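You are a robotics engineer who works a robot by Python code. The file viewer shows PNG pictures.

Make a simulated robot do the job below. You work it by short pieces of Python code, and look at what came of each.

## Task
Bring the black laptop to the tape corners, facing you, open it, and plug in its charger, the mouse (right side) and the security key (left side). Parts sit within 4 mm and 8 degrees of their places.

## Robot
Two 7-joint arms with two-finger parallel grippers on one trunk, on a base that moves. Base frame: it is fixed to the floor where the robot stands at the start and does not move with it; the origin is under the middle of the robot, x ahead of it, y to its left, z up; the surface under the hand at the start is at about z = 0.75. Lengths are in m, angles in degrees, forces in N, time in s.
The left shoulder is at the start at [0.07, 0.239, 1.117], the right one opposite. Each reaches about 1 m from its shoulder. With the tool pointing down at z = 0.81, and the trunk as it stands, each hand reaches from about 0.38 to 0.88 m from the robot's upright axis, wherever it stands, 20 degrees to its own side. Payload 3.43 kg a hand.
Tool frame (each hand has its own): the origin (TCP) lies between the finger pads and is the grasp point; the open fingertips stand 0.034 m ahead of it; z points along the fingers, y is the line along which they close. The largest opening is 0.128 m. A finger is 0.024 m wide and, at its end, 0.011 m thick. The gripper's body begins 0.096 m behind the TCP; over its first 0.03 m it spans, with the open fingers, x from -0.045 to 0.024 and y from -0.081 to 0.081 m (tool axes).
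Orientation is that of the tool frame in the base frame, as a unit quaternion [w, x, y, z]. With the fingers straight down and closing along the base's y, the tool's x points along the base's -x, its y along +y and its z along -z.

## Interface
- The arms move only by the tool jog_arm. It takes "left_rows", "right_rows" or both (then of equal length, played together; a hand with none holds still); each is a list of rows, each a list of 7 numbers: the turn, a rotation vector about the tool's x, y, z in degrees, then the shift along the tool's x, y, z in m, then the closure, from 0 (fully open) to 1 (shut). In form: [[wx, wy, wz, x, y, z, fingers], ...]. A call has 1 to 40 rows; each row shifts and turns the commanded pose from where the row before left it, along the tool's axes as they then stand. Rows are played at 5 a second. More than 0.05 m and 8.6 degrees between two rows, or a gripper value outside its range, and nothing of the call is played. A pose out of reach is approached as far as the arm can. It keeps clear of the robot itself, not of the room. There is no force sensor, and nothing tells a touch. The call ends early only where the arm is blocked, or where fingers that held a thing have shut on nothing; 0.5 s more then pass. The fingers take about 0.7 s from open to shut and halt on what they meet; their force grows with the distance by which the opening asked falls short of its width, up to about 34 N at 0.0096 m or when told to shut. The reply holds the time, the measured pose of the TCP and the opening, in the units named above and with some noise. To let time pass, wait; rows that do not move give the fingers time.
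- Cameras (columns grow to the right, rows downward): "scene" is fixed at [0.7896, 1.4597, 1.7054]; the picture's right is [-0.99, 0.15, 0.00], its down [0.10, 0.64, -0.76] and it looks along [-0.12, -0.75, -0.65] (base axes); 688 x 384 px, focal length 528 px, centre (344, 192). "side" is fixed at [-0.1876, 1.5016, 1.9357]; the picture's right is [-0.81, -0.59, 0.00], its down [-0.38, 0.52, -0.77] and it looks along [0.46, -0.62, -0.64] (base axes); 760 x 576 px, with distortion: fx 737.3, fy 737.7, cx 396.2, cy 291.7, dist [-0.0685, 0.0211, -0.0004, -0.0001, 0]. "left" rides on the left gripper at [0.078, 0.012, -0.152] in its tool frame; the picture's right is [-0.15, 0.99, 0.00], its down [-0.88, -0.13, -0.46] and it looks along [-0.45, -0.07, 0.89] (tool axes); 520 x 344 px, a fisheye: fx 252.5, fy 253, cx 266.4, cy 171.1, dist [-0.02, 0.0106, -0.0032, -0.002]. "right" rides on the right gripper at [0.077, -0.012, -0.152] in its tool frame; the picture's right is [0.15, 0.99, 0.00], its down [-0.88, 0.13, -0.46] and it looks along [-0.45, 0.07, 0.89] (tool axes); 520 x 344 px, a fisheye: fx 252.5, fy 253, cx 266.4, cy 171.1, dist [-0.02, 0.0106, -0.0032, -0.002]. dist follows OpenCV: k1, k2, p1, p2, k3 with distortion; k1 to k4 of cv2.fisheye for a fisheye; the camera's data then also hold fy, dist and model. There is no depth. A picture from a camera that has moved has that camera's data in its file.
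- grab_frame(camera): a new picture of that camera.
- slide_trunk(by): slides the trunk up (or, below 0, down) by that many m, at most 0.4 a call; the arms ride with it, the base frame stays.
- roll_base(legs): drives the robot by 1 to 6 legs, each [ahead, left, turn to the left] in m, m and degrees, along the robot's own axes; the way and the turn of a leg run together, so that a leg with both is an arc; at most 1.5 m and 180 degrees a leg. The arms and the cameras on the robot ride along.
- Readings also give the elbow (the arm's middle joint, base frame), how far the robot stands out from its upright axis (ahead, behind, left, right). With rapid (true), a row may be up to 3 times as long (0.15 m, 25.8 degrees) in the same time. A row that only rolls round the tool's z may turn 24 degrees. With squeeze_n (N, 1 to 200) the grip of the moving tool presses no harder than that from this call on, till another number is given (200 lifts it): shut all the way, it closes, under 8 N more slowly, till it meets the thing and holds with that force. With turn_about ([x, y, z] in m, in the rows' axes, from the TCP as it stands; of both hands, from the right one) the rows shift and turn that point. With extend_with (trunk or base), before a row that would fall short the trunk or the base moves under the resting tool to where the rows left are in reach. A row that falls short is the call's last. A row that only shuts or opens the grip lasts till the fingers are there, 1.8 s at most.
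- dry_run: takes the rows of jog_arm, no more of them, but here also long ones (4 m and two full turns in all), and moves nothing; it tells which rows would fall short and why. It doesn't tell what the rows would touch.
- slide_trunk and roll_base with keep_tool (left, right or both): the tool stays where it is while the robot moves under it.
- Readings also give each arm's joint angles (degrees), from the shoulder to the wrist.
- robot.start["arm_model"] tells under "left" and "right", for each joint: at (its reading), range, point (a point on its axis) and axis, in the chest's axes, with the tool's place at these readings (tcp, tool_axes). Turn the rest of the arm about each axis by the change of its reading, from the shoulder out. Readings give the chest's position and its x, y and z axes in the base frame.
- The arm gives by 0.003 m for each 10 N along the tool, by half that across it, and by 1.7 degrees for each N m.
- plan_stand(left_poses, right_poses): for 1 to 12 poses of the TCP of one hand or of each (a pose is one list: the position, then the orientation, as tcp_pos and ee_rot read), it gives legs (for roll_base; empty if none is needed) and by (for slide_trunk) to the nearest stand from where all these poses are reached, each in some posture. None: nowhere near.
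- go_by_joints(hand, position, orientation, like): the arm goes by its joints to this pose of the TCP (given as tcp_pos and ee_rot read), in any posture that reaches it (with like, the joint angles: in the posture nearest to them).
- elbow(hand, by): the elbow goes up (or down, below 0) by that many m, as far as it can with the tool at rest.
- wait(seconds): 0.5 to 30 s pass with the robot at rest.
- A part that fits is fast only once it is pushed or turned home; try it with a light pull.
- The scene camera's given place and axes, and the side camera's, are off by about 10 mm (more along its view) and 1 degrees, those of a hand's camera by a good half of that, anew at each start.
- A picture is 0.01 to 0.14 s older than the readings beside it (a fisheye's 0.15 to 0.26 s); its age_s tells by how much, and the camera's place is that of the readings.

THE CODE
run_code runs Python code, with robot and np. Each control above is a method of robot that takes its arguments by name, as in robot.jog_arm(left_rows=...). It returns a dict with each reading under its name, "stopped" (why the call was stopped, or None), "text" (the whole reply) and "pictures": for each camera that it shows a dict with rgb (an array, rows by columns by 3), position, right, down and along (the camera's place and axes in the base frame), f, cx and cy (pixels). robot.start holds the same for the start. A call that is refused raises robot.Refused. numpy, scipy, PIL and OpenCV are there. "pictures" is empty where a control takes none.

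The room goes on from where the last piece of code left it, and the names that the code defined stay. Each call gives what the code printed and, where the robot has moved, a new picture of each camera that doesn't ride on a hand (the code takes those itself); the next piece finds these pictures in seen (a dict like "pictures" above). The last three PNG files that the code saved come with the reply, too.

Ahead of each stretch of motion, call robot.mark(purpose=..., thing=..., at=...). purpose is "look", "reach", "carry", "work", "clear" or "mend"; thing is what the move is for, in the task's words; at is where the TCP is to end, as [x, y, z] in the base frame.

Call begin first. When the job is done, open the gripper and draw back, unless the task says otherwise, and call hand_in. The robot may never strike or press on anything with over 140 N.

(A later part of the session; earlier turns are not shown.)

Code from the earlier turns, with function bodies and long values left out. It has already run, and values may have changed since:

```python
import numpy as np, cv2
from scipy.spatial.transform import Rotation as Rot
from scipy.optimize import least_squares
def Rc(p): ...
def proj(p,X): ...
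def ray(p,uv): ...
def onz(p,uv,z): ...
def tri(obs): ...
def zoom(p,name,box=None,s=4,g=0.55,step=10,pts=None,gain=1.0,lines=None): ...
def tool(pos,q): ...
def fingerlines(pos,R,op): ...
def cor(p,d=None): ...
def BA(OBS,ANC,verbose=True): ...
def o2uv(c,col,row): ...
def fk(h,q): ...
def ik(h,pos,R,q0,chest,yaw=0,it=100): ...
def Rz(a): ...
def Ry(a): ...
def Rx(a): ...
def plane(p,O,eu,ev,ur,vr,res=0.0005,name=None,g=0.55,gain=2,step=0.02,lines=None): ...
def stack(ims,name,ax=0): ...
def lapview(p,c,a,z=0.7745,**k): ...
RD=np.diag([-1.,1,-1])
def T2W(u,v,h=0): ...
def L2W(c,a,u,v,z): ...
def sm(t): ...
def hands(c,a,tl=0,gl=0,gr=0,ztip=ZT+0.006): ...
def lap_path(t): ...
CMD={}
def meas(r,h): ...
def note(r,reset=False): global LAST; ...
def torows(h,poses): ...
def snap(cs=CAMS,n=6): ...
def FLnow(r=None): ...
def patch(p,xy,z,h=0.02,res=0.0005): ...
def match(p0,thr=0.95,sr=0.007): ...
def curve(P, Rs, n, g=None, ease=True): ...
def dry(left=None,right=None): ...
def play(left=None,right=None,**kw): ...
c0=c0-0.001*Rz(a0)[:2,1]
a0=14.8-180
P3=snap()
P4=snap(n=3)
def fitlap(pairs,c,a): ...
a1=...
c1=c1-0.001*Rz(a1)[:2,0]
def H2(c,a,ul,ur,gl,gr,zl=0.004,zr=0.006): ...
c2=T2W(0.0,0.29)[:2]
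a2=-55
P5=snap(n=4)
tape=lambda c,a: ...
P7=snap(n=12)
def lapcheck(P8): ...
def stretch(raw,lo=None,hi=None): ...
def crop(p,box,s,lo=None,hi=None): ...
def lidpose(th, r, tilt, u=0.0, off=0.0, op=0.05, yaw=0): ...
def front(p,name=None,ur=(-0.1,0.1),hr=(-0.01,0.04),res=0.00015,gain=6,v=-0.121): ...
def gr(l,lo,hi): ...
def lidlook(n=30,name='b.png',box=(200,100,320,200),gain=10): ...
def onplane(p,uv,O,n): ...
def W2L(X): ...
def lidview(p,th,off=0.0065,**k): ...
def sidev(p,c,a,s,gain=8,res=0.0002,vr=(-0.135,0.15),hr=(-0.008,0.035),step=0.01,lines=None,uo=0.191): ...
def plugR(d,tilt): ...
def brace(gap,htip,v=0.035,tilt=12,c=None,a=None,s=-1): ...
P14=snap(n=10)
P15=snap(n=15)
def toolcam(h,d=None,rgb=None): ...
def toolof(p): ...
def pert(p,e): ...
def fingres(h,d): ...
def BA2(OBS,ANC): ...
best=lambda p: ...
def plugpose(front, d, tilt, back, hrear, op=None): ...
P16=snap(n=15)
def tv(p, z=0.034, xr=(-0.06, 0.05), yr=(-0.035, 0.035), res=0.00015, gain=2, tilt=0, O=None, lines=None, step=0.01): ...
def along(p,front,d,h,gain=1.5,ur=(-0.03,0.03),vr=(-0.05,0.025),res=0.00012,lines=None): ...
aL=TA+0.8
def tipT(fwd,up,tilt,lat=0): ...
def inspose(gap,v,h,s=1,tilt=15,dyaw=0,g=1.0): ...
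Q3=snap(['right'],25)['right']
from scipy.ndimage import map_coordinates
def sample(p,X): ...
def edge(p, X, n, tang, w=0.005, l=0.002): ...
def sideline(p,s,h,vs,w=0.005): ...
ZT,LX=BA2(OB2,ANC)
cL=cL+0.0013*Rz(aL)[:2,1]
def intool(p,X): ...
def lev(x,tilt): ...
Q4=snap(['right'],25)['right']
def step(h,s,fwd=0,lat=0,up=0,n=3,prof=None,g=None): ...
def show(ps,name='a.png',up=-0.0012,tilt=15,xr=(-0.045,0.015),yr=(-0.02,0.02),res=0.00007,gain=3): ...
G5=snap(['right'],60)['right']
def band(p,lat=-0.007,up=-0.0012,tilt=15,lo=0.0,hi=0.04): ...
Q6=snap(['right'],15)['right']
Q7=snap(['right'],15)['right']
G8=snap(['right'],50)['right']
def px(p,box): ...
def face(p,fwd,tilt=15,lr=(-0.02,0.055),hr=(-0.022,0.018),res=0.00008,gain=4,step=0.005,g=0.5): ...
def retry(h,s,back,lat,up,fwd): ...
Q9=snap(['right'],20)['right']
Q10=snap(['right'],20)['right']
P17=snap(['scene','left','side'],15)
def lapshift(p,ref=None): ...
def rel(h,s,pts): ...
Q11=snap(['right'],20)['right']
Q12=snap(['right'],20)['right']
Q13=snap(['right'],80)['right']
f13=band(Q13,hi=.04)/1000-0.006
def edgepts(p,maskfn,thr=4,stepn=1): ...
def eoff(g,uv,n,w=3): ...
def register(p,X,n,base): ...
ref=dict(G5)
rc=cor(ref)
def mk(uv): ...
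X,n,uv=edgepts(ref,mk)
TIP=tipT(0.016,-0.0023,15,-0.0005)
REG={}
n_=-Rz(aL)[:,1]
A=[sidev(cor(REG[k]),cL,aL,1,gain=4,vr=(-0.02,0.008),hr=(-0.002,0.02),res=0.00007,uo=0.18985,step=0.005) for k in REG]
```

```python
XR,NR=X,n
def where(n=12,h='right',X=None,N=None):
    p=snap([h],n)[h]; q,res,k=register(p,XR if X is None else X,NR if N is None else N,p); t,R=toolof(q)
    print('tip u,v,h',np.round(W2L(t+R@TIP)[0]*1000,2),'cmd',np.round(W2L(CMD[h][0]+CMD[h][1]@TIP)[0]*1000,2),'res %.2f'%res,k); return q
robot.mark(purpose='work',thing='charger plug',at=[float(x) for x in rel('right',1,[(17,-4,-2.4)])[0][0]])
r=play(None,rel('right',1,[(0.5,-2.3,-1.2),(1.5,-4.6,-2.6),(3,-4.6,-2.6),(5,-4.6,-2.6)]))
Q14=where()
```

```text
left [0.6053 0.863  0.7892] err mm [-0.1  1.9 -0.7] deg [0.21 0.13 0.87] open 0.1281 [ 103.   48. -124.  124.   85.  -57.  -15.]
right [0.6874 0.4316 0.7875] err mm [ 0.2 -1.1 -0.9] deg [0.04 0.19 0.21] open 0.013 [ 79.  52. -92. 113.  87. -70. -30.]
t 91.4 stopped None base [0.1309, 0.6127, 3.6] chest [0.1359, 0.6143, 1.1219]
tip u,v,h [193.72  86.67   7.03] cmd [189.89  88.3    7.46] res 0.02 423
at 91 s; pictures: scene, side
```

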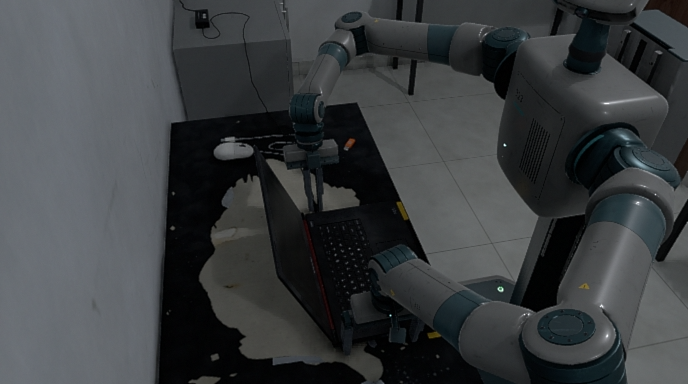

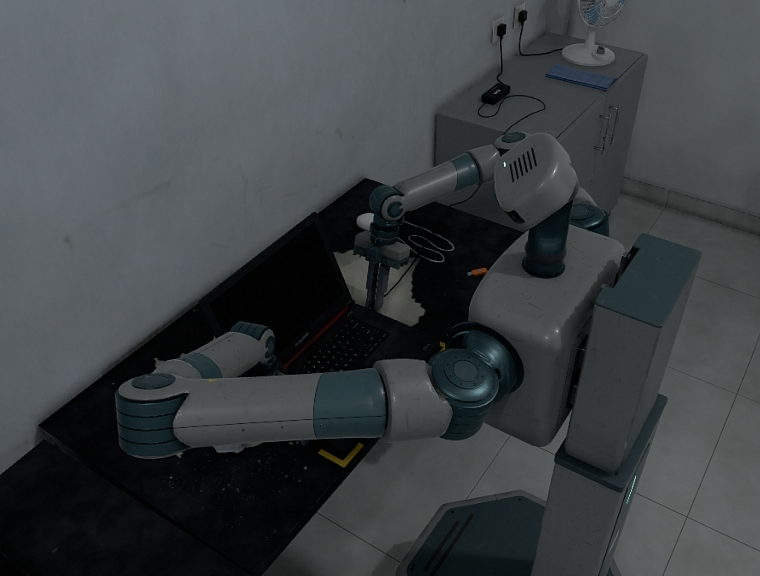

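```python
r=play(None,rel('right',1,[(1.2,0.9,1.1),(2.8,0.9,1.1)]))
Q15=where()
```

```text
left [0.6053 0.863  0.7892] err mm [-0.1  1.9 -0.7] deg [0.21 0.13 0.87] open 0.1281 [ 103.   48. -124.  124.   85.  -57.  -15.]
right [0.6876 0.4342 0.7885] err mm [-0.3 -1.3 -1. ] deg [0.03 0.03 0.11] open 0.013 [ 79.  51. -92. 113.  87. -70. -30.]
t 92.1 stopped None base [0.1309, 0.6127, 3.6] chest [0.1359, 0.6143, 1.1219]
tip u,v,h [191.27  87.56   8.1 ] cmd [187.09  89.2    8.56] res 0.02 423
at 92 s; pictures: scene, side
```

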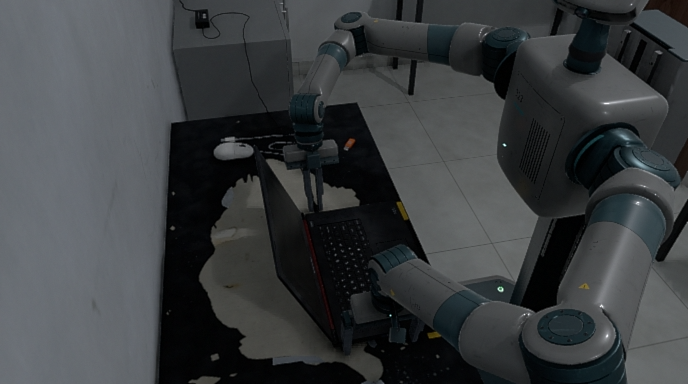

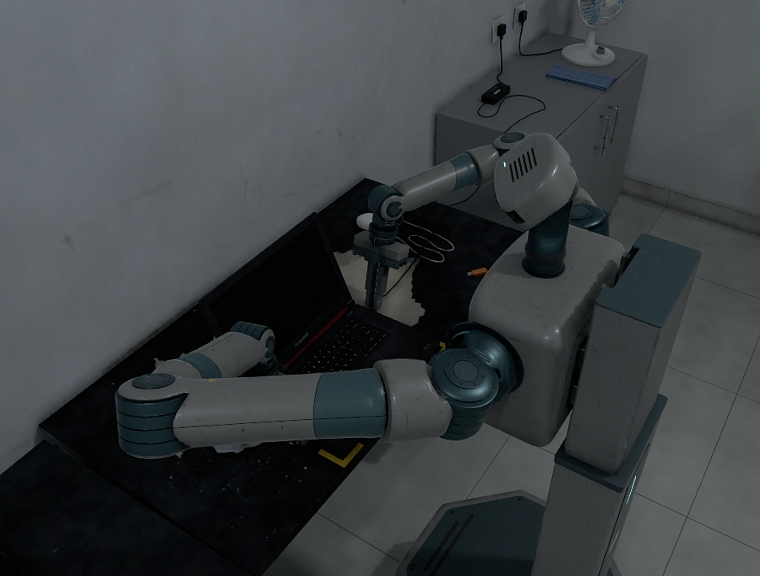

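```python
r=play(None,rel('right',1,[(1.2,0,0),(2.4,0,0),(3.7,0,0),(5,0,0)]))
Q16=where()
```

```text
left [0.6053 0.8628 0.7892] err mm [-0.1  1.7 -0.7] deg [0.21 0.13 0.87] open 0.1281 [ 103.   48. -124.  124.   85.  -57.  -15.]
right [0.6876 0.4346 0.7886] err mm [ 0.1 -5.9 -0.9] deg [-0.53  0.07  0.28] open 0.013 [ 79.  51. -92. 113.  86. -71. -30.]
t 93.0 stopped None base [0.1309, 0.6127, 3.6] chest [0.1369, 0.6143, 1.1224]
tip u,v,h [189.79  87.56   8.17] cmd [182.09  89.2    8.56] res 0.02 423
at 93 s; pictures: scene, side
```

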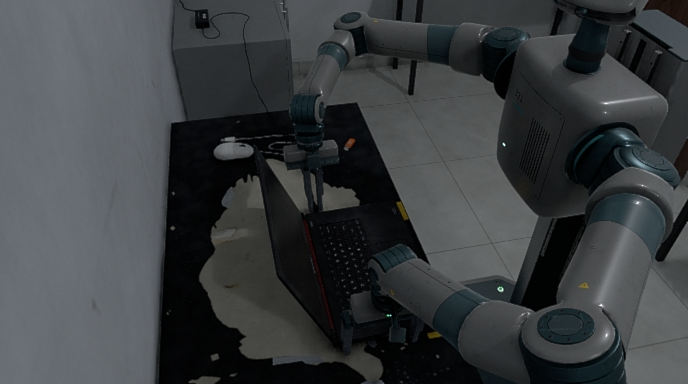

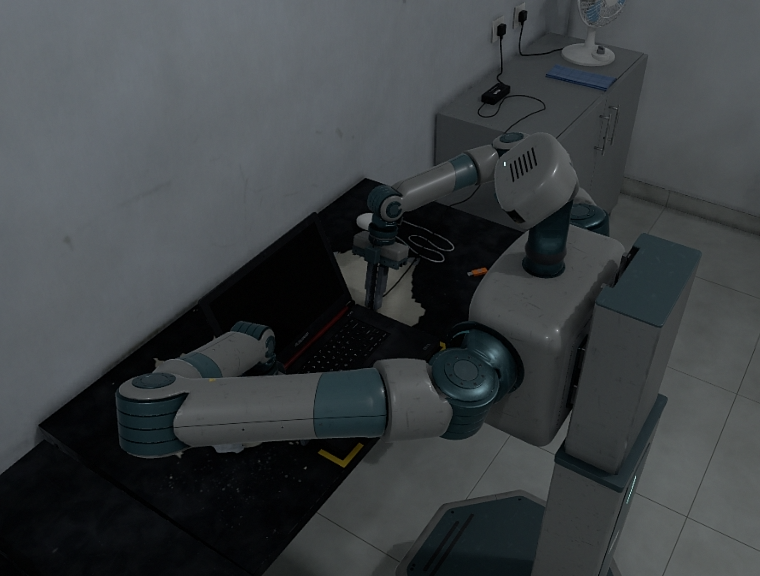

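```python
r=play(None,rel('right',1,[(-4,0,0),(-6.2,0.3,0.7),(-5.6,0.65,1.4),(-4.6,0.65,1.4)]))
Q17=where()
t,R=toolof(Q17); w=W2L(t+R@TIP)[0]*1000; dl,du=88.2-w[1],9.55-w[2]; print(dl,du)
if max(abs(dl),abs(du))<0.8:
    r=play(None,rel('right',1,[(0.4,dl,du),(1.6,dl,du),(3,dl,du),(4.6,dl,du)]))
    Q18=where()
```

```text
left [0.6052 0.8631 0.7893] err mm [-0.2  2.  -0.6] deg [0.04 0.12 0.87] open 0.1281 [ 103.   48. -124.  124.   85.  -57.  -15.]
right [0.6883 0.4339 0.7907] err mm [-0.2 -2.1 -0.2] deg [0.03 0.2  0.13] open 0.013 [ 79.  51. -91. 113.  87. -70. -30.]
t 94.0 stopped None base [0.1309, 0.6128, 3.6] chest [0.1368, 0.6126, 1.1211]
tip u,v,h [189.72  88.27   9.36] cmd [186.69  89.85   9.96] res 0.02 423
-0.06827170505852109 0.1884226552690258
left [0.6053 0.8628 0.7892] err mm [-0.1  1.7 -0.7] deg [0.21 0.13 0.87] open 0.1281 [ 103.   48. -124.  124.   85.  -57.  -15.]
right [0.6862 0.4347 0.7885] err mm [-1.9 -5.9 -2.6] deg [-0.53  0.1   0.12] open 0.013 [ 79.  51. -91. 113.  87. -71. -30.]
t 95.0 stopped None base [0.1309, 0.6126, 3.6] chest [0.136, 0.6128, 1.1217]
tip u,v,h [189.81  88.21   9.46] cmd [182.09  89.78  10.15] res 0.02 423
at 95 s; pictures: scene, side
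```

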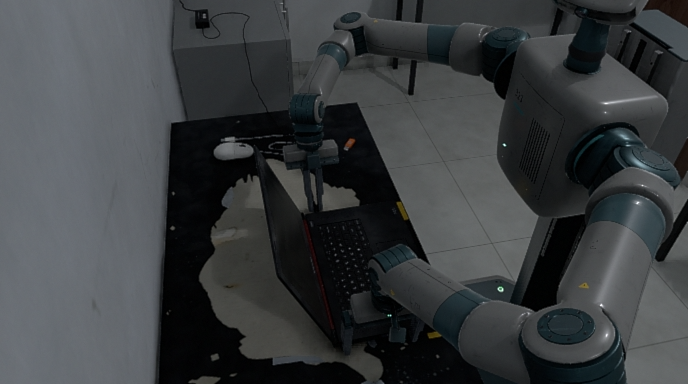

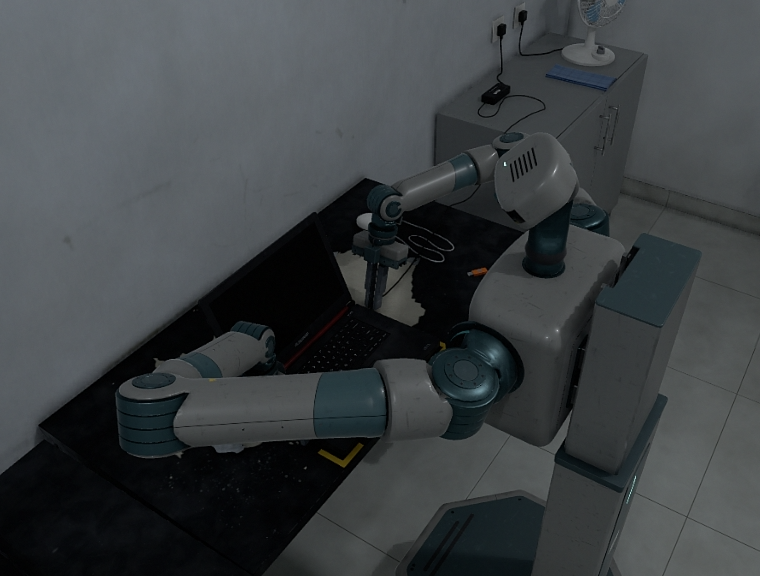

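```python
REG.update(Q14=Q14,Q15=Q15,Q16=Q16,Q17=Q17,Q18=Q18)
for k,q in REG.items():
    t,R=toolof(q); sl=sideline(cor(q),1,0.0165,[-.09,-.06,-.03,.02],0.005)
    print(k,np.round(W2L(t+R@TIP)[0]*1000,2),'edge',np.round(sl[:,1]*1000,2),'barrel rows',np.round(q['rgb'][165:177,266:271].mean((1,2))))
ks=['Q13','Q14','Q15','Q16','Q17','Q18','G5','Q9','Q10','Q12']
A=[sidev(cor(REG[k]),cL,aL,1,gain=3,vr=(0.078,0.096),hr=(-0.004,0.02),res=0.00005,uo=0.18985,step=0.002) for k in ks]
stack([np.concatenate(A[:5],1),np.concatenate(A[5:],1)],'a.png')
A=[]
for p,c,a in[(P3['right'],c0,a0),(P4['right'],c1,a1),(P5['right'],c2,a2-2.2),(P7['right'],cL,aL+.5),(P15['right'],cL,aL)]:
    A.append(plane(best(p),L2W(c,a,0,0.139,ZT),-Rz(a)[:,1],[0,0,1],(-0.205,0.205),(-0.01,0.04),res=0.00025,gain=6,step=0.02)[1])
stack(A,'b.png')
stack([sidev(best(p),cL,aL,-1,gain=15,uo=0.1908) for p in(P14['left'],P15['left'],P16['left'],P17['left'])],'c.png')
```

```text
Q3 [223.36  92.23  17.24] edge [189.78 189.97 189.81 189.92] barrel rows [  4.  10.  40.  85. 100.  94. 108. 105. 102.  95.  72.  64.]
Q4 [194.03  88.66   9.94] edge [190.29 190.37 190.29 189.94] barrel rows [ 3.  8. 34. 81. 95. 87. 95. 90. 84. 73. 36. 15.]
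G5 [189.85  89.37   8.86] edge [190.38 190.52 190.36 190.19] barrel rows [ 4.  7. 26. 63. 74. 69. 81. 71. 65. 55. 18.  5.]
Q6 [189.85  89.38   8.82] edge [190.34 190.48 190.33 190.21] barrel rows [ 5.  6. 18. 50. 58. 53. 69. 61. 57. 48. 10.  2.]
Q7 [189.84  89.37   8.67] edge [190.3  190.57 190.33 190.25] barrel rows [ 4.  6. 17. 48. 56. 51. 67. 58. 54. 48. 20.  6.]
G8 [189.84  88.69   6.81] edge [190.23 190.38 190.38 189.99] barrel rows [ 5.  6. 12. 40. 47. 42. 58. 49. 45. 40. 10.  7.]
Q9 [189.53  88.26   8.63] edge [190.39 190.51 190.46 190.19] barrel rows [ 4.  7. 22. 61. 77. 76. 87. 67. 55. 45.  8.  1.]
Q10 [189.49  87.86   9.22] edge [190.48 190.64 190.56 190.2 ] barrel rows [ 4.  9. 36. 53. 66. 73. 78. 54. 47. 46.  8.  1.]
Q11 [189.47  87.97   9.23] edge [190.54 190.56 190.56 190.16] barrel rows [ 4.  9. 31. 53. 66. 72. 80. 57. 50. 48.  8.  1.]
Q12 [189.44  88.13   9.05] edge [190.65 190.56 190.56 190.21] barrel rows [ 4. 10. 38. 54. 63. 68. 77. 56. 48. 43.  7.  1.]
Q13 [194.87  91.13  10.73] edge [190.42 190.48 190.46 190.03] barrel rows [ 4. 12. 50. 74. 87. 92. 95. 77. 74. 70. 16.  5.]
Q14 [193.72  86.67   7.03] edge [190.3  190.62 190.47 189.97] barrel rows [ 4. 11. 44. 64. 78. 85. 90. 66. 62. 62. 11.  1.]
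Q15 [191.27  87.56   8.1 ] edge [190.43 190.52 190.5  190.05] barrel rows [ 4. 10. 40. 60. 72. 79. 87. 62. 57. 57. 13.  4.]
Q16 [189.79  87.56   8.17] edge [190.54 190.53 190.58 190.07] barrel rows [ 4. 10. 37. 52. 62. 69. 75. 53. 48. 49. 13.  3.]
Q17 [189.72  88.27   9.36] edge [190.56 190.63 190.53 190.17] barrel rows [ 4.  9. 36. 54. 66. 73. 82. 62. 55. 50.  8.  1.]
Q18 [189.81  88.21   9.46] edge [190.54 190.59 190.56 190.17] barrel rows [ 4. 10. 41. 58. 68. 75. 84. 64. 57. 51.  8.  1.]
at 95 s; pictures: a.png, b.png, c.png
```

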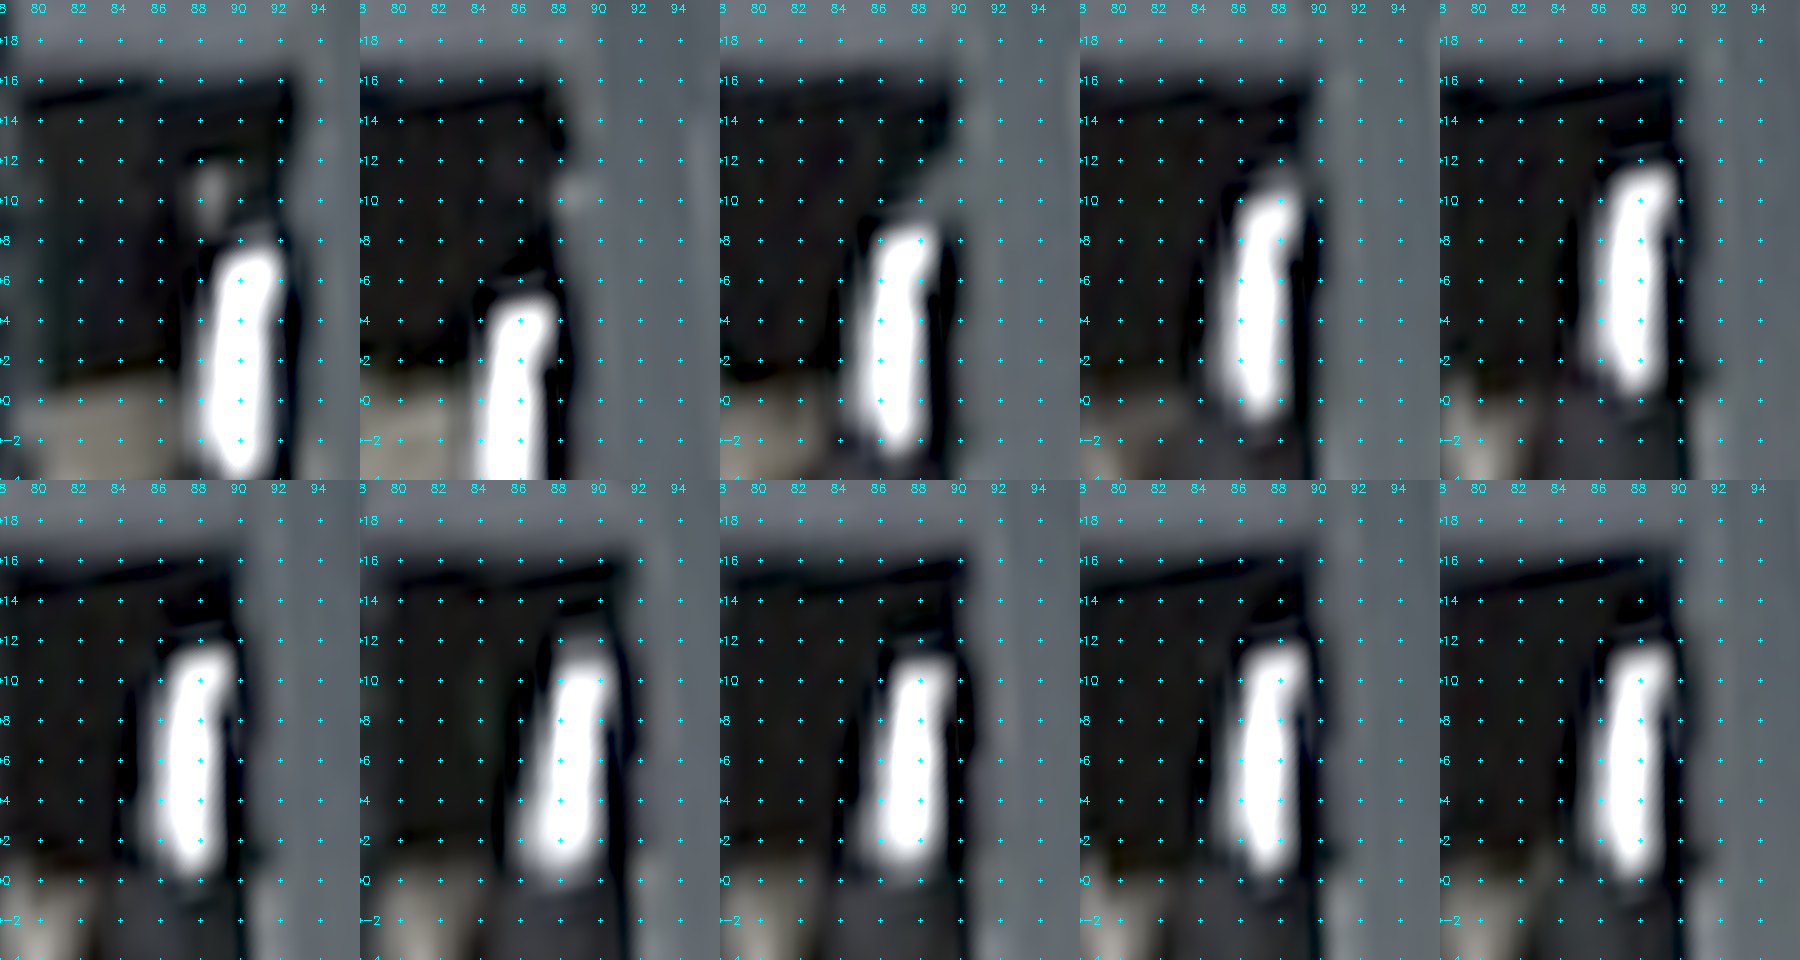

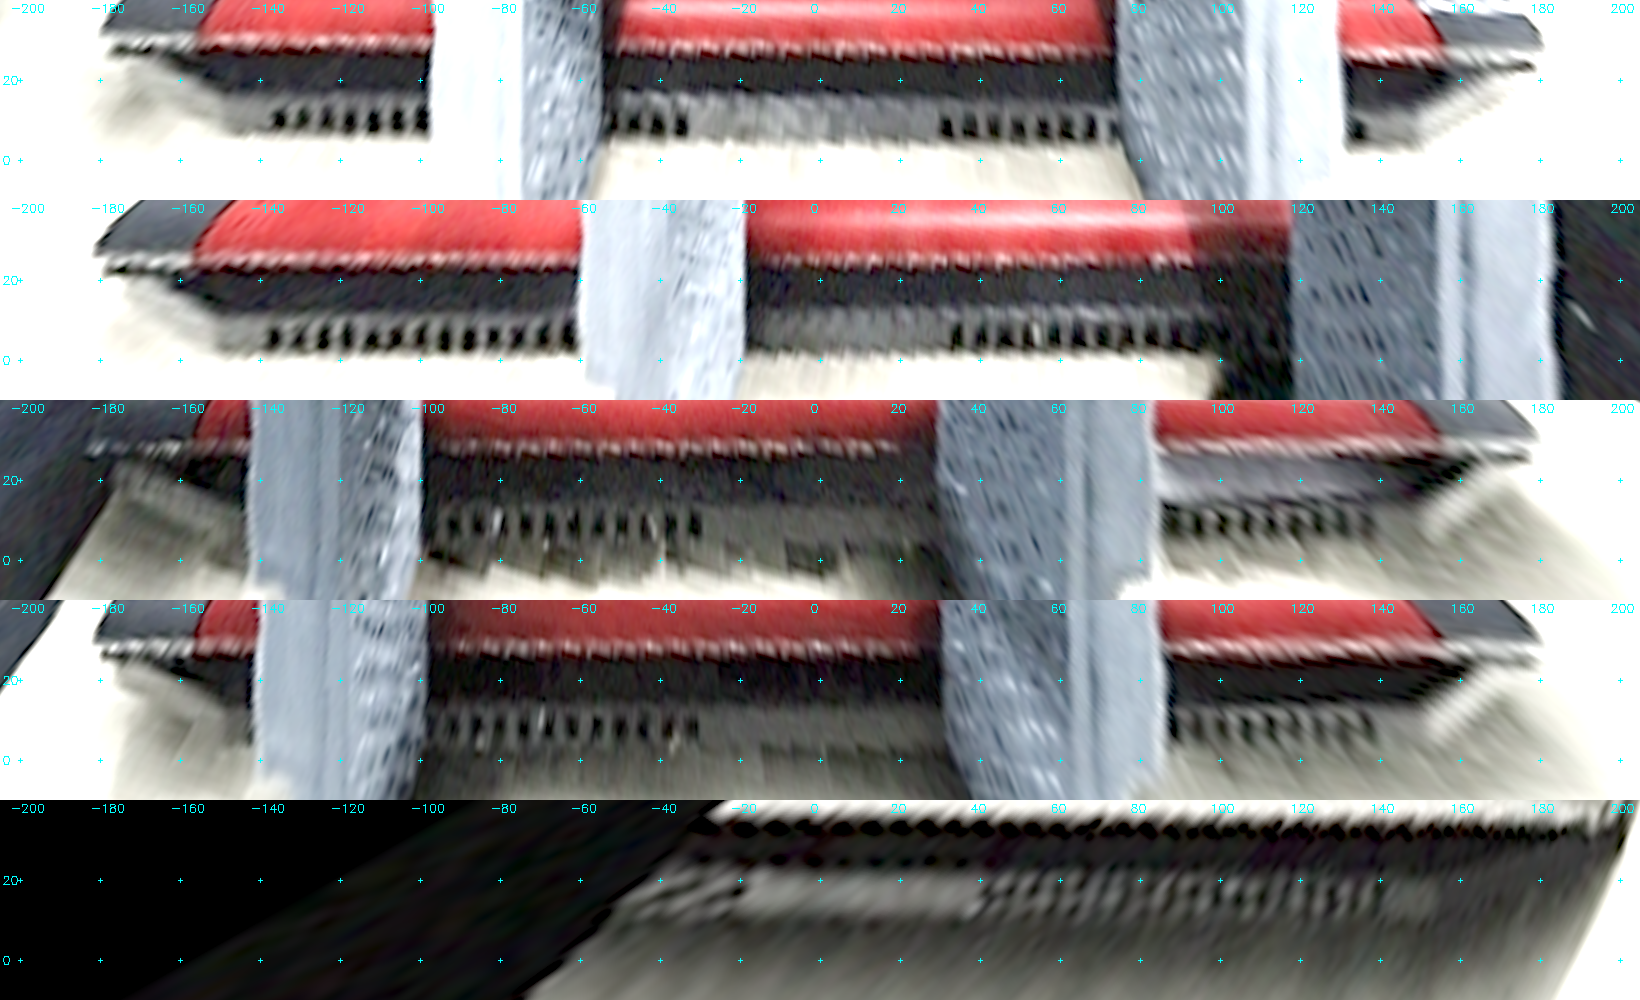

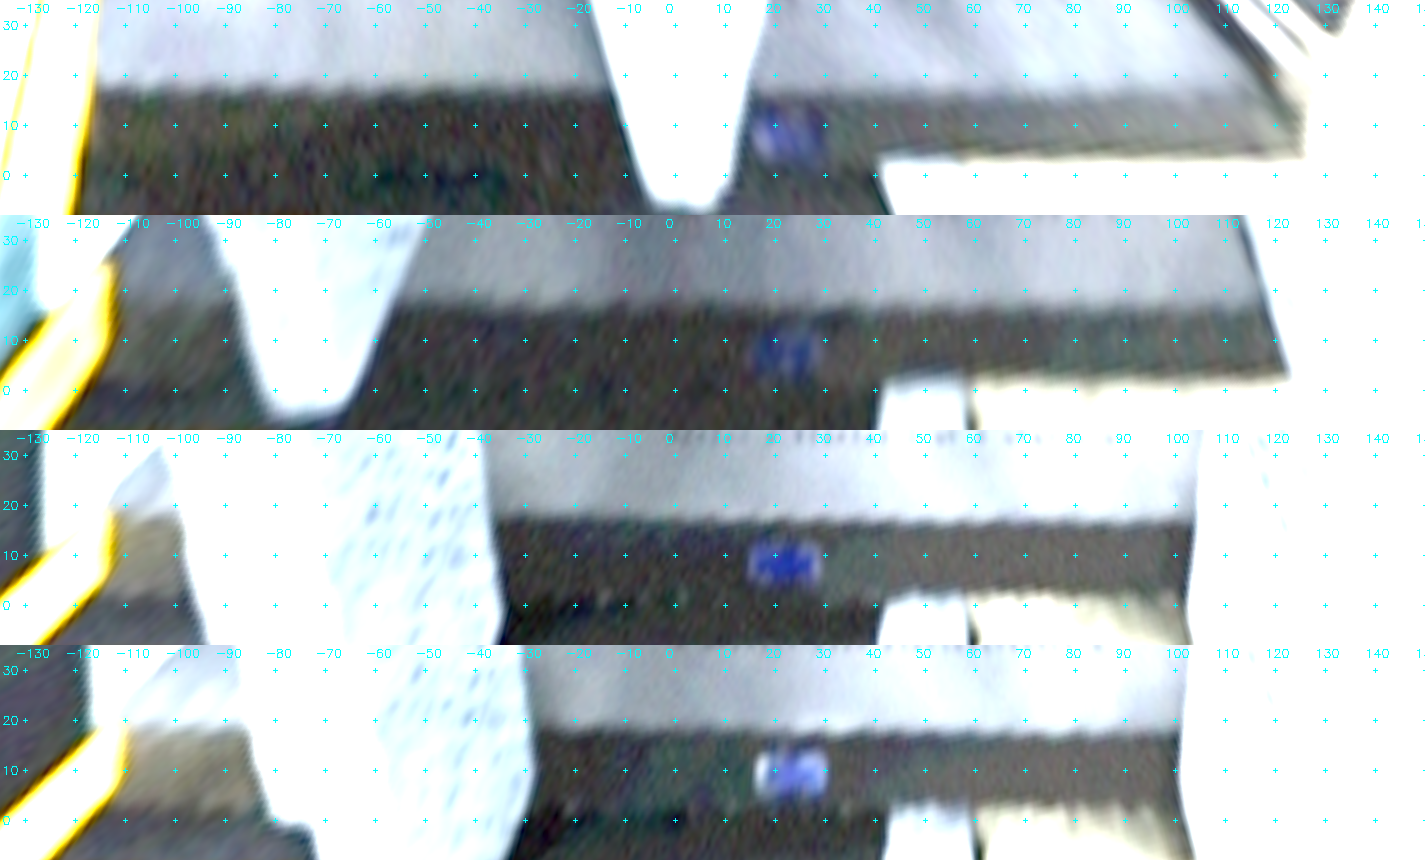

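```python
def tipw(q):
    t,R=toolof(q); return W2L(t+R@TIP)[0]*1000
r=play(None,rel('right',1,[(-4,0,0),(-6.4,-0.15,-0.4),(-5.6,-0.28,-0.8),(-4.2,-0.28,-0.8)]))
Q19=where()
```

```text
left [0.6052 0.863  0.7893] err mm [-0.2  1.9 -0.6] deg [0.05 0.11 0.71] open 0.1281 [ 103.   48. -124.  124.   85.  -57.  -15.]
right [0.6867 0.4342 0.7888] err mm [-1.4 -2.2 -1.5] deg [0.12 0.11 0.2 ] open 0.013 [ 79.  51. -91. 113.  87. -70. -30.]
t 96.0 stopped None base [0.1309, 0.6128, 3.6] chest [0.1369, 0.6136, 1.1214]
tip u,v,h [190.03  88.47   9.65] cmd [186.29  89.5    9.35] res 0.01 423
at 96 s; pictures: scene, side
```

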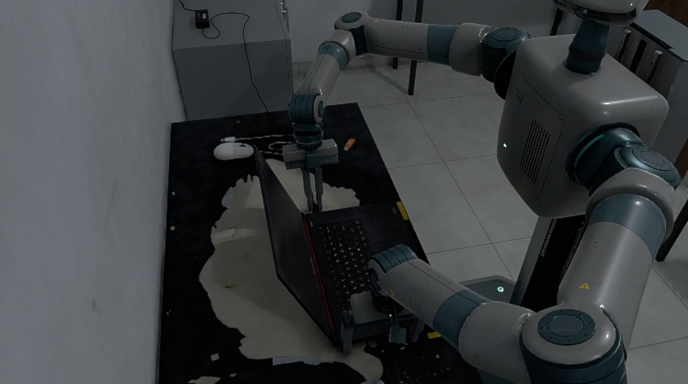

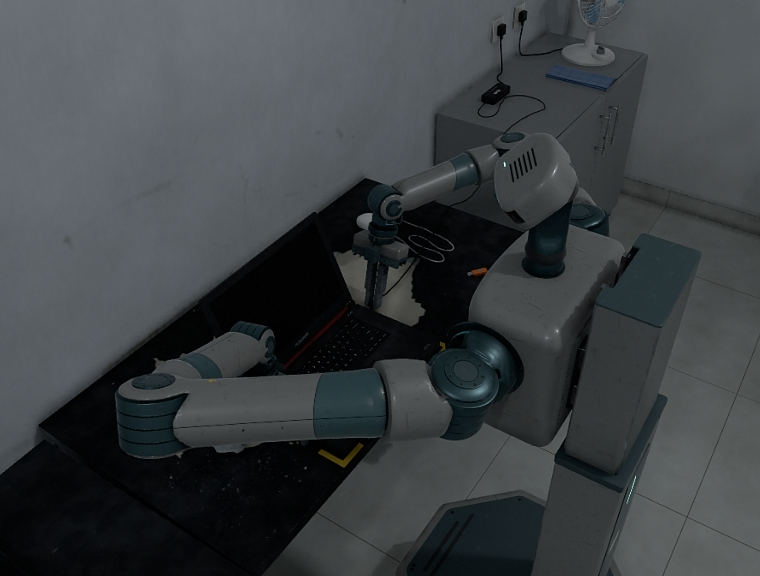

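```python
r=play(None,rel('right',1,[(0.2,-0.35,-0.5),(0.6,-0.6,-0.85)]))
Q20=where()
```

```text
left [0.6053 0.863  0.7892] err mm [-0.1  1.9 -0.7] deg [0.04 0.12 0.87] open 0.1281 [ 103.   48. -124.  124.   85.  -57.  -15.]
right [0.686  0.4344 0.7885] err mm [-1.5 -2.5 -0.9] deg [0.04 0.02 0.19] open 0.013 [ 79.  51. -91. 113.  87. -70. -30.]
t 96.6 stopped None base [0.1309, 0.6127, 3.6] chest [0.137, 0.6135, 1.1213]
tip u,v,h [189.81  88.15   9.71] cmd [185.69  88.9    8.5 ] res 0.02 423
at 97 s; pictures: scene, side
```

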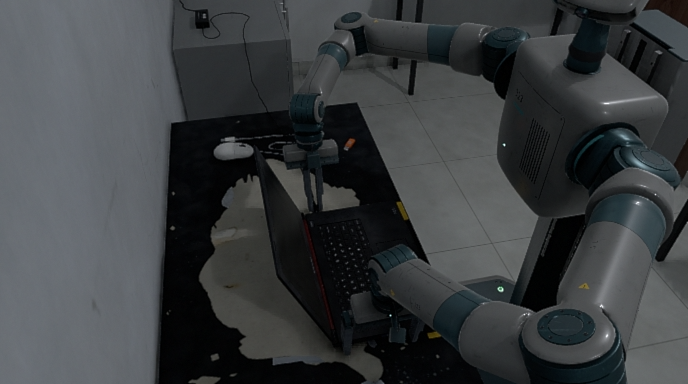

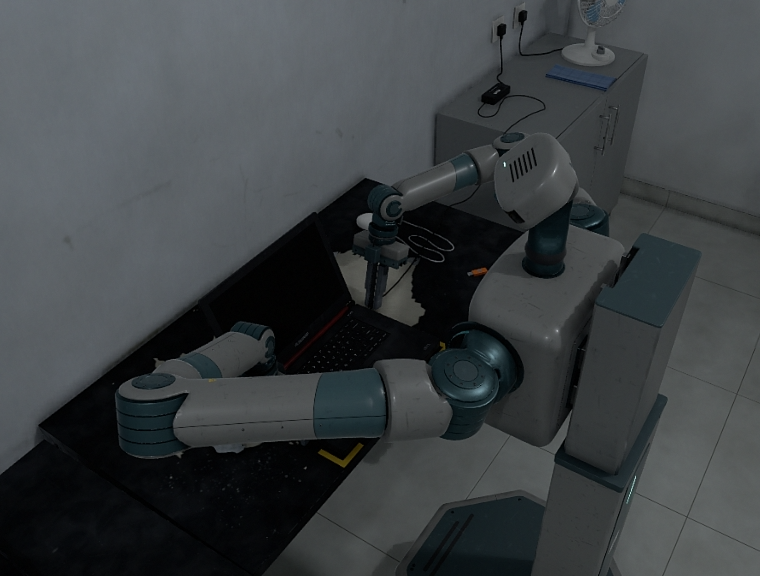

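```python
r=play(None,rel('right',1,[(0.2,-0.1,-0.5),(0.6,-0.2,-1.0)]))
Q21=where()
for i in range(2):
    w=tipw(Q21)
    if w[0]>189.2 and w[2]>9.05:
        r=play(None,rel('right',1,[(0.2,np.clip(87.9-w[1],-.4,.4),-0.6)])); Q21=where()
```

```text
left [0.6053 0.8629 0.7893] err mm [-0.1  1.8 -0.6] deg [0.13 0.04 0.88] open 0.1281 [ 103.   48. -124.  124.   85.  -57.  -15.]
right [0.686  0.4344 0.7884] err mm [-1.2 -3.1 -0. ] deg [0.12 0.11 0.2 ] open 0.013 [ 78.  51. -91. 113.  87. -70. -30.]
t 97.1 stopped None base [0.1309, 0.6127, 3.6] chest [0.1368, 0.6134, 1.1214]
tip u,v,h [189.48  87.71   9.34] cmd [185.09  88.7    7.5 ] res 0.02 423
left [0.6052 0.8629 0.7893] err mm [-0.2  1.8 -0.6] deg [0.13 0.04 0.88] open 0.1281 [ 103.   48. -124.  124.   85.  -57.  -15.]
right [0.6861 0.4345 0.7884] err mm [-1.3 -3.2  0.6] deg [0.12 0.11 0.2 ] open 0.013 [ 79.  51. -91. 113.  87. -70. -30.]
t 97.4 stopped None base [0.1309, 0.6127, 3.6] chest [0.1367, 0.6132, 1.1214]
tip u,v,h [189.48  87.83   9.35] cmd [184.89  88.88   6.9 ] res 0.02 423
left [0.6052 0.8629 0.7894] err mm [-0.2  1.8 -0.5] deg [0.13 0.04 0.88] open 0.1281 [ 103.   48. -124.  124.   85.  -57.  -15.]
right [0.6861 0.4344 0.7883] err mm [-1.3 -3.5  1.1] deg [0.12 0.11 0.2 ] open 0.013 [ 78.  51. -91. 113.  87. -70. -30.]
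t 97.7 stopped None base [0.1309, 0.6127, 3.6] chest [0.1365, 0.6132, 1.1214]
tip u,v,h [189.48  87.81   9.33] cmd [184.69  88.95   6.3 ] res 0.02 423
at 98 s; pictures: scene, side
```

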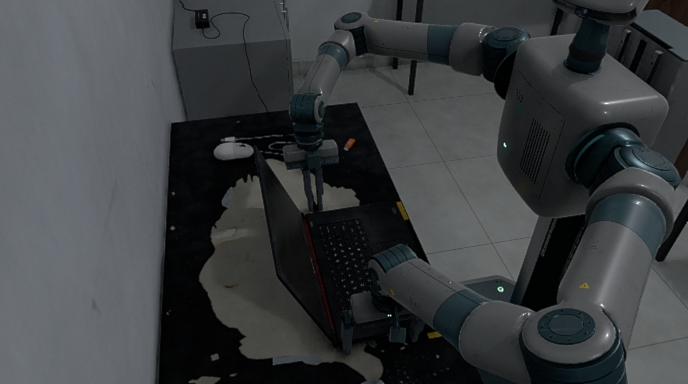

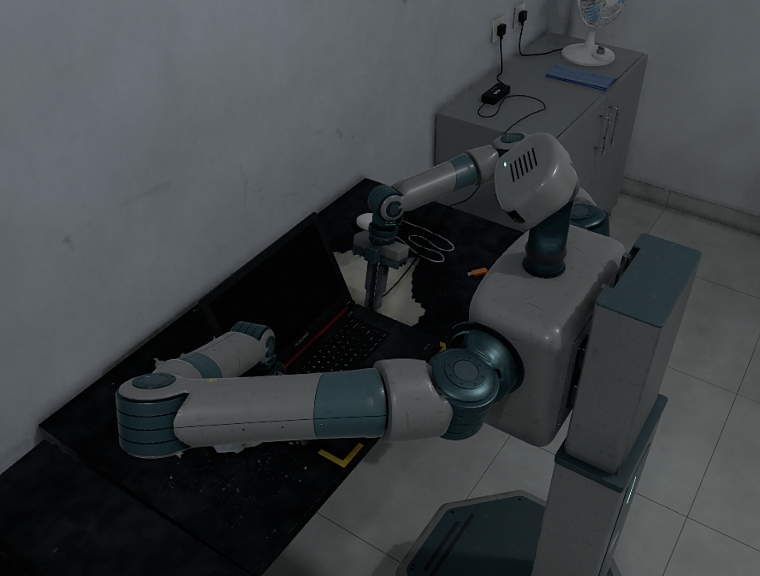

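```python
def tipcmd(u,v,h,roll=0,pitch=0,yaw=0,s=1,tilt=15):
    M=Rz(aL+90*s+yaw); R=M@Ry(-pitch)@Rx(roll)@Ry(-tilt)@RD
    return L2W(cL,aL,u/1000,v/1000,ZT+h/1000)-R@TIP,R
r=play(None,[tipcmd(183,89.2,7.8),tipcmd(181.5,89.3,8.7)]+[tipcmd(181.5,89.3,8.7,roll=a) for a in(1,2.5,4,5.5,7)])
Q22=where()
t,R=toolof(Q22); print(np.round(np.degrees(Rot.from_matrix(Rz(aL+90).T@R@plugR(0,15).T).as_rotvec()),2))
show([Q21,Q22],xr=(-0.03,0.045),yr=(-0.015,0.015),gain=2)
```

```text
left [0.6052 0.8628 0.7894] err mm [-0.2  1.7 -0.5] deg [0.21 0.13 0.87] open 0.1281 [ 103.   48. -124.  124.   85.  -57.  -15.]
right [0.6907 0.4358 0.7902] err mm [-0.8 -5.6  0.9] deg [-0.58 -0.18  0.07] open 0.013 [ 79.  49. -91. 107.  94. -75. -33.]
t 99.5 stopped None base [0.1309, 0.6127, 3.6] chest [0.1352, 0.6124, 1.1222]
tip u,v,h [189.46  87.87   9.24] cmd [181.5  89.3   8.7] res 0.02 423
[6.1  0.59 0.05]
at 100 s; pictures: scene, side, a.png
```

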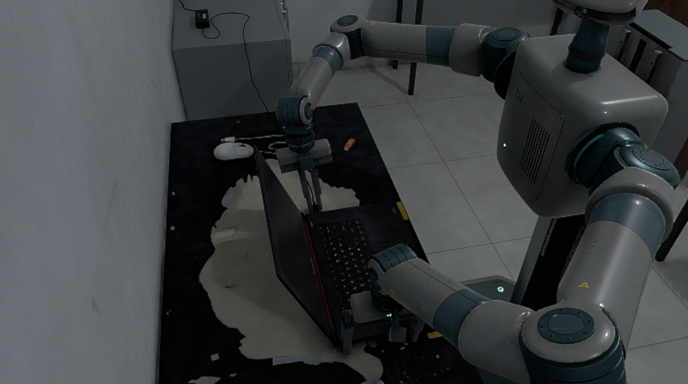

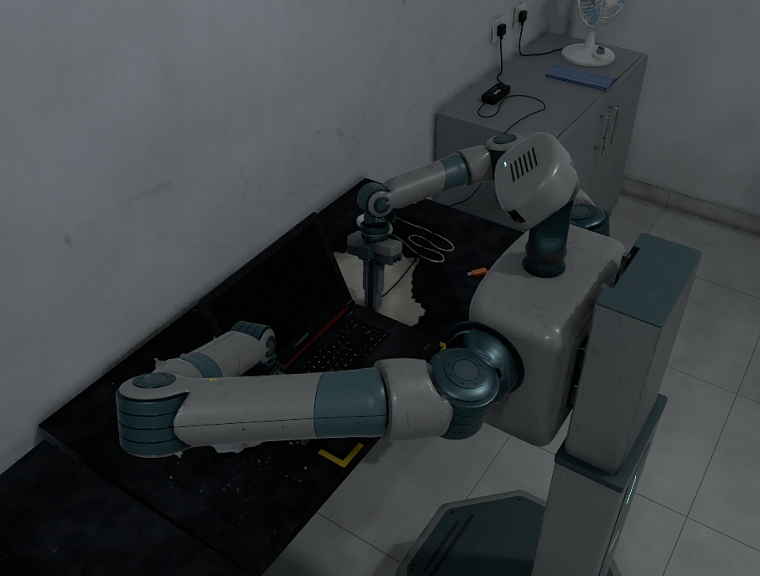

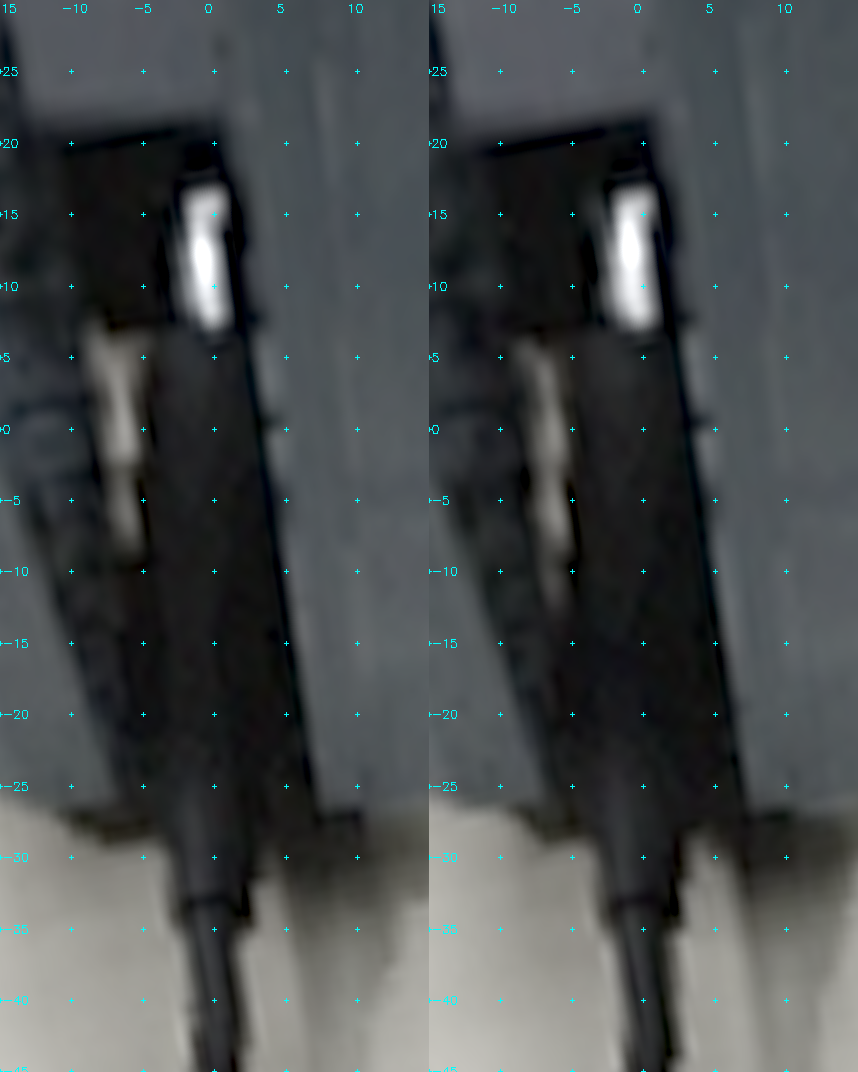

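```python
ts=np.linspace(0,1,8)[1:]
r=play(rel('left',-1,[(2.5*t,0,0) for t in ts]),[tipcmd(181.5-7.5*t,89.3,8.7,roll=7*(1-t),pitch=1.5*t) for t in ts])
Q23=where()
def ang(q,s=1,tilt=15):
    t,R=toolof(q); print('roll,pitch(down),yaw',np.round(np.degrees(Rot.from_matrix(Rz(aL+90*s).T@R@plugR(0,tilt).T).as_rotvec()),2))
ang(Q23); show([Q22,Q23],xr=(-0.03,0.045),yr=(-0.015,0.015),gain=2)
lapshift(snap(['scene'],10)['scene'])
```

```text
left [0.6042 0.8623 0.7911] err mm [-1.3  3.7  1.2] deg [0.85 0.14 0.88] open 0.1281 [ 103.   48. -124.  124.   85.  -58.  -15.]
right [0.688  0.4353 0.7893] err mm [  0.9 -12.5   0.6] deg [-1.62  0.14 -0.26] open 0.013 [ 78.  51. -91. 113.  87. -71. -30.]
t 101.3 stopped None base [0.1309, 0.6126, 3.6] chest [0.1357, 0.6118, 1.1214]
tip u,v,h [189.33  88.16   8.91] cmd [174.   89.3   8.7] res 0.02 423
roll,pitch(down),yaw [ 0.95  0.24 -0.16]
cc 0.84 du 0.1 dv 0.2 dyaw 0.04
at 101 s; pictures: scene, side, a.png
```

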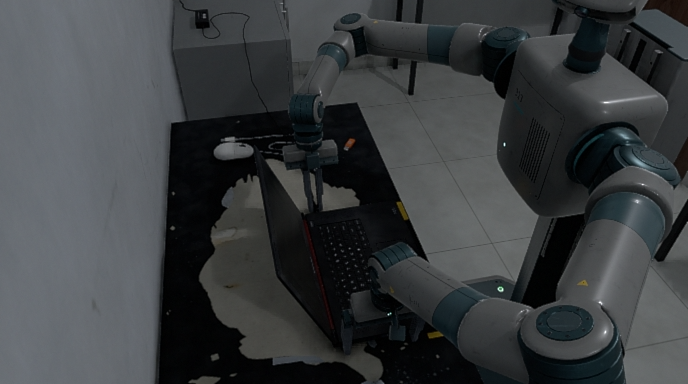

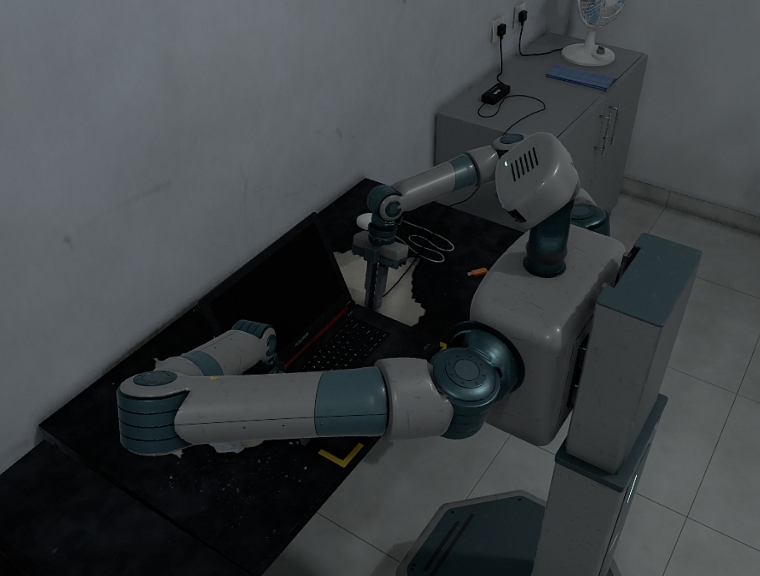

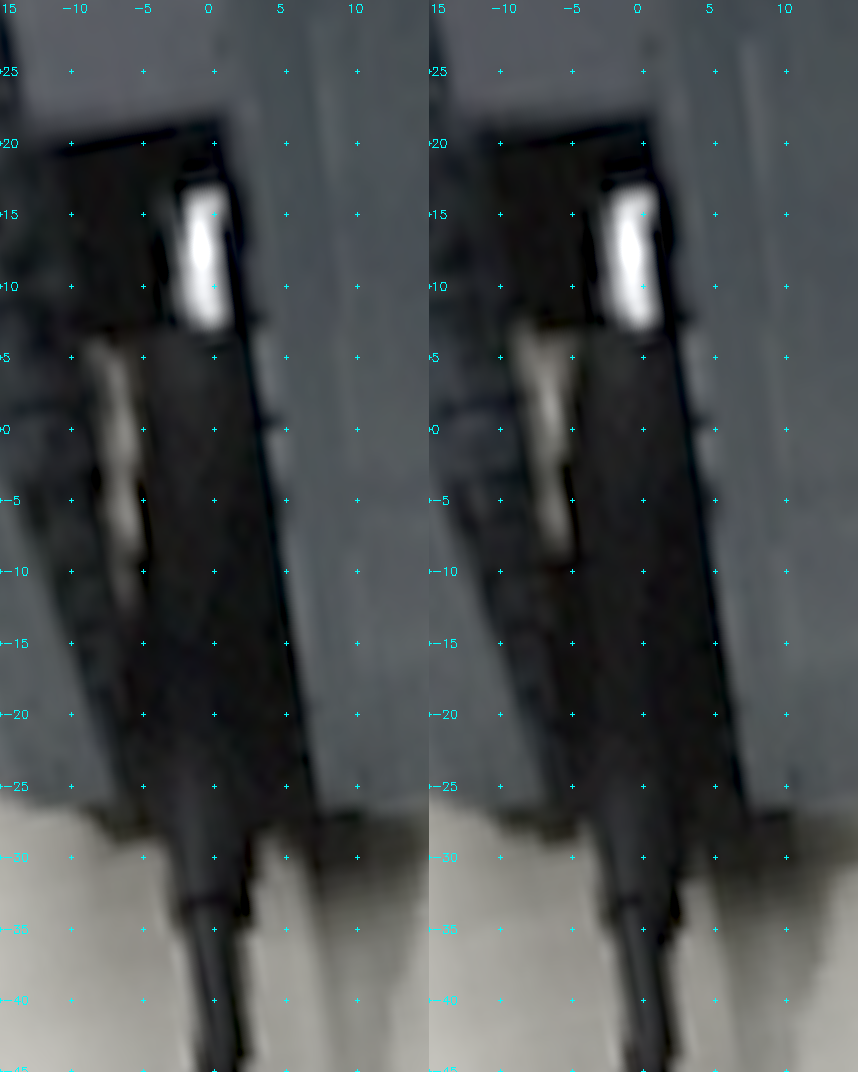

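```python
REG.update(Q19=Q19,Q20=Q20,Q21=Q21,Q22=Q22,Q23=Q23)
ref=REG['Q10']; rc=cor(ref)
def mk2(uv):
    X=onz(rc,uv,ZT); L=W2L(X); Xd=onz(rc,uv,ZT+0.0165); Ld=W2L(Xd)
    side=(uv[:,0]<205)|(uv[:,0]>345)
    ok=side&(L[:,0]>0.197)&(uv[:,1]<205)&(L[:,1]>-0.14)
    deck=(uv[:,0]>345)&(uv[:,1]<248)&(Ld[:,0]<0.1925)&(Ld[:,1]>-0.125)
    hinge=(uv[:,0]>205)&(uv[:,0]<216)&(uv[:,1]>158)&(uv[:,1]<225)
    X[deck]=Xd[deck]; X[hinge]=onz(rc,uv[hinge],ZT+0.02)
    return X,ok|deck|hinge
X2,N2,uv2=edgepts(ref,mk2,thr=2.5); zoom(ref,'a.png',s=2,pts=uv2[::3],gain=2,step=0)
for k,q in REG.items():
    if k=='Q3': continue
    q2,res,n_=register(q,X2,N2,q); qa=register(q,X2[::2],N2[::2],q)[0]
    print(k,np.round(tipw(q),2),np.round(tipw(q2),2),np.round(tipw(qa),2),'%.3f'%res,n_)
```

```text
Q4 [194.03  88.66   9.94] [194.05  88.77   9.87] [194.02  88.69   9.86] 0.055 640
G5 [189.85  89.37   8.86] [189.87  89.51   8.74] [189.84  89.43   8.74] 0.067 641
Q6 [189.85  89.38   8.82] [189.87  89.5    8.73] [189.85  89.45   8.73] 0.060 642
Q7 [189.84  89.37   8.67] [189.88  89.5    8.58] [189.85  89.43   8.59] 0.060 640
G8 [189.84  88.69   6.81] [189.87  88.82   6.7 ] [189.84  88.74   6.7 ] 0.060 642
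Q9 [189.53  88.26   8.63] [189.53  88.29   8.58] [189.52  88.27   8.59] 0.035 641
Q10 [189.49  87.86   9.22] [189.48  87.85   9.22] [189.48  87.85   9.22] 0.004 642
Q11 [189.47  87.97   9.23] [189.45  87.94   9.22] [189.45  87.94   9.22] 0.020 641
Q12 [189.44  88.13   9.05] [189.41  88.07   9.05] [189.42  88.09   9.05] 0.028 642
Q13 [194.87  91.13  10.73] [194.85  91.09  10.67] [194.85  91.09  10.67] 0.033 640
Q14 [193.72  86.67   7.03] [193.69  86.6    6.95] [193.7   86.61   6.96] 0.038 641
Q15 [191.27  87.56   8.1 ] [191.23  87.5    8.05] [191.24  87.51   8.05] 0.033 640
Q16 [189.79  87.56   8.17] [189.77  87.5    8.15] [189.76  87.5    8.16] 0.027 641
Q17 [189.72  88.27   9.36] [189.68  88.17   9.35] [189.68  88.18   9.36] 0.035 641
Q18 [189.81  88.21   9.46] [189.77  88.13   9.46] [189.78  88.14   9.46] 0.025 642
Q19 [190.03  88.47   9.65] [190.01  88.44   9.65] [190.01  88.43   9.65] 0.023 640
Q20 [189.81  88.15   9.71] [189.78  88.06   9.7 ] [189.78  88.07   9.7 ] 0.030 641
Q21 [189.48  87.81   9.33] [189.47  87.79   9.32] [189.48  87.8    9.32] 0.017 640
Q22 [189.46  87.87   9.24] [189.47  87.96   9.22] [189.45  87.9    9.22] 0.052 633
Q23 [189.33  88.16   8.91] [189.29  88.09   8.86] [189.28  88.09   8.86] 0.035 641
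at 101 s; pictures: a.png
```

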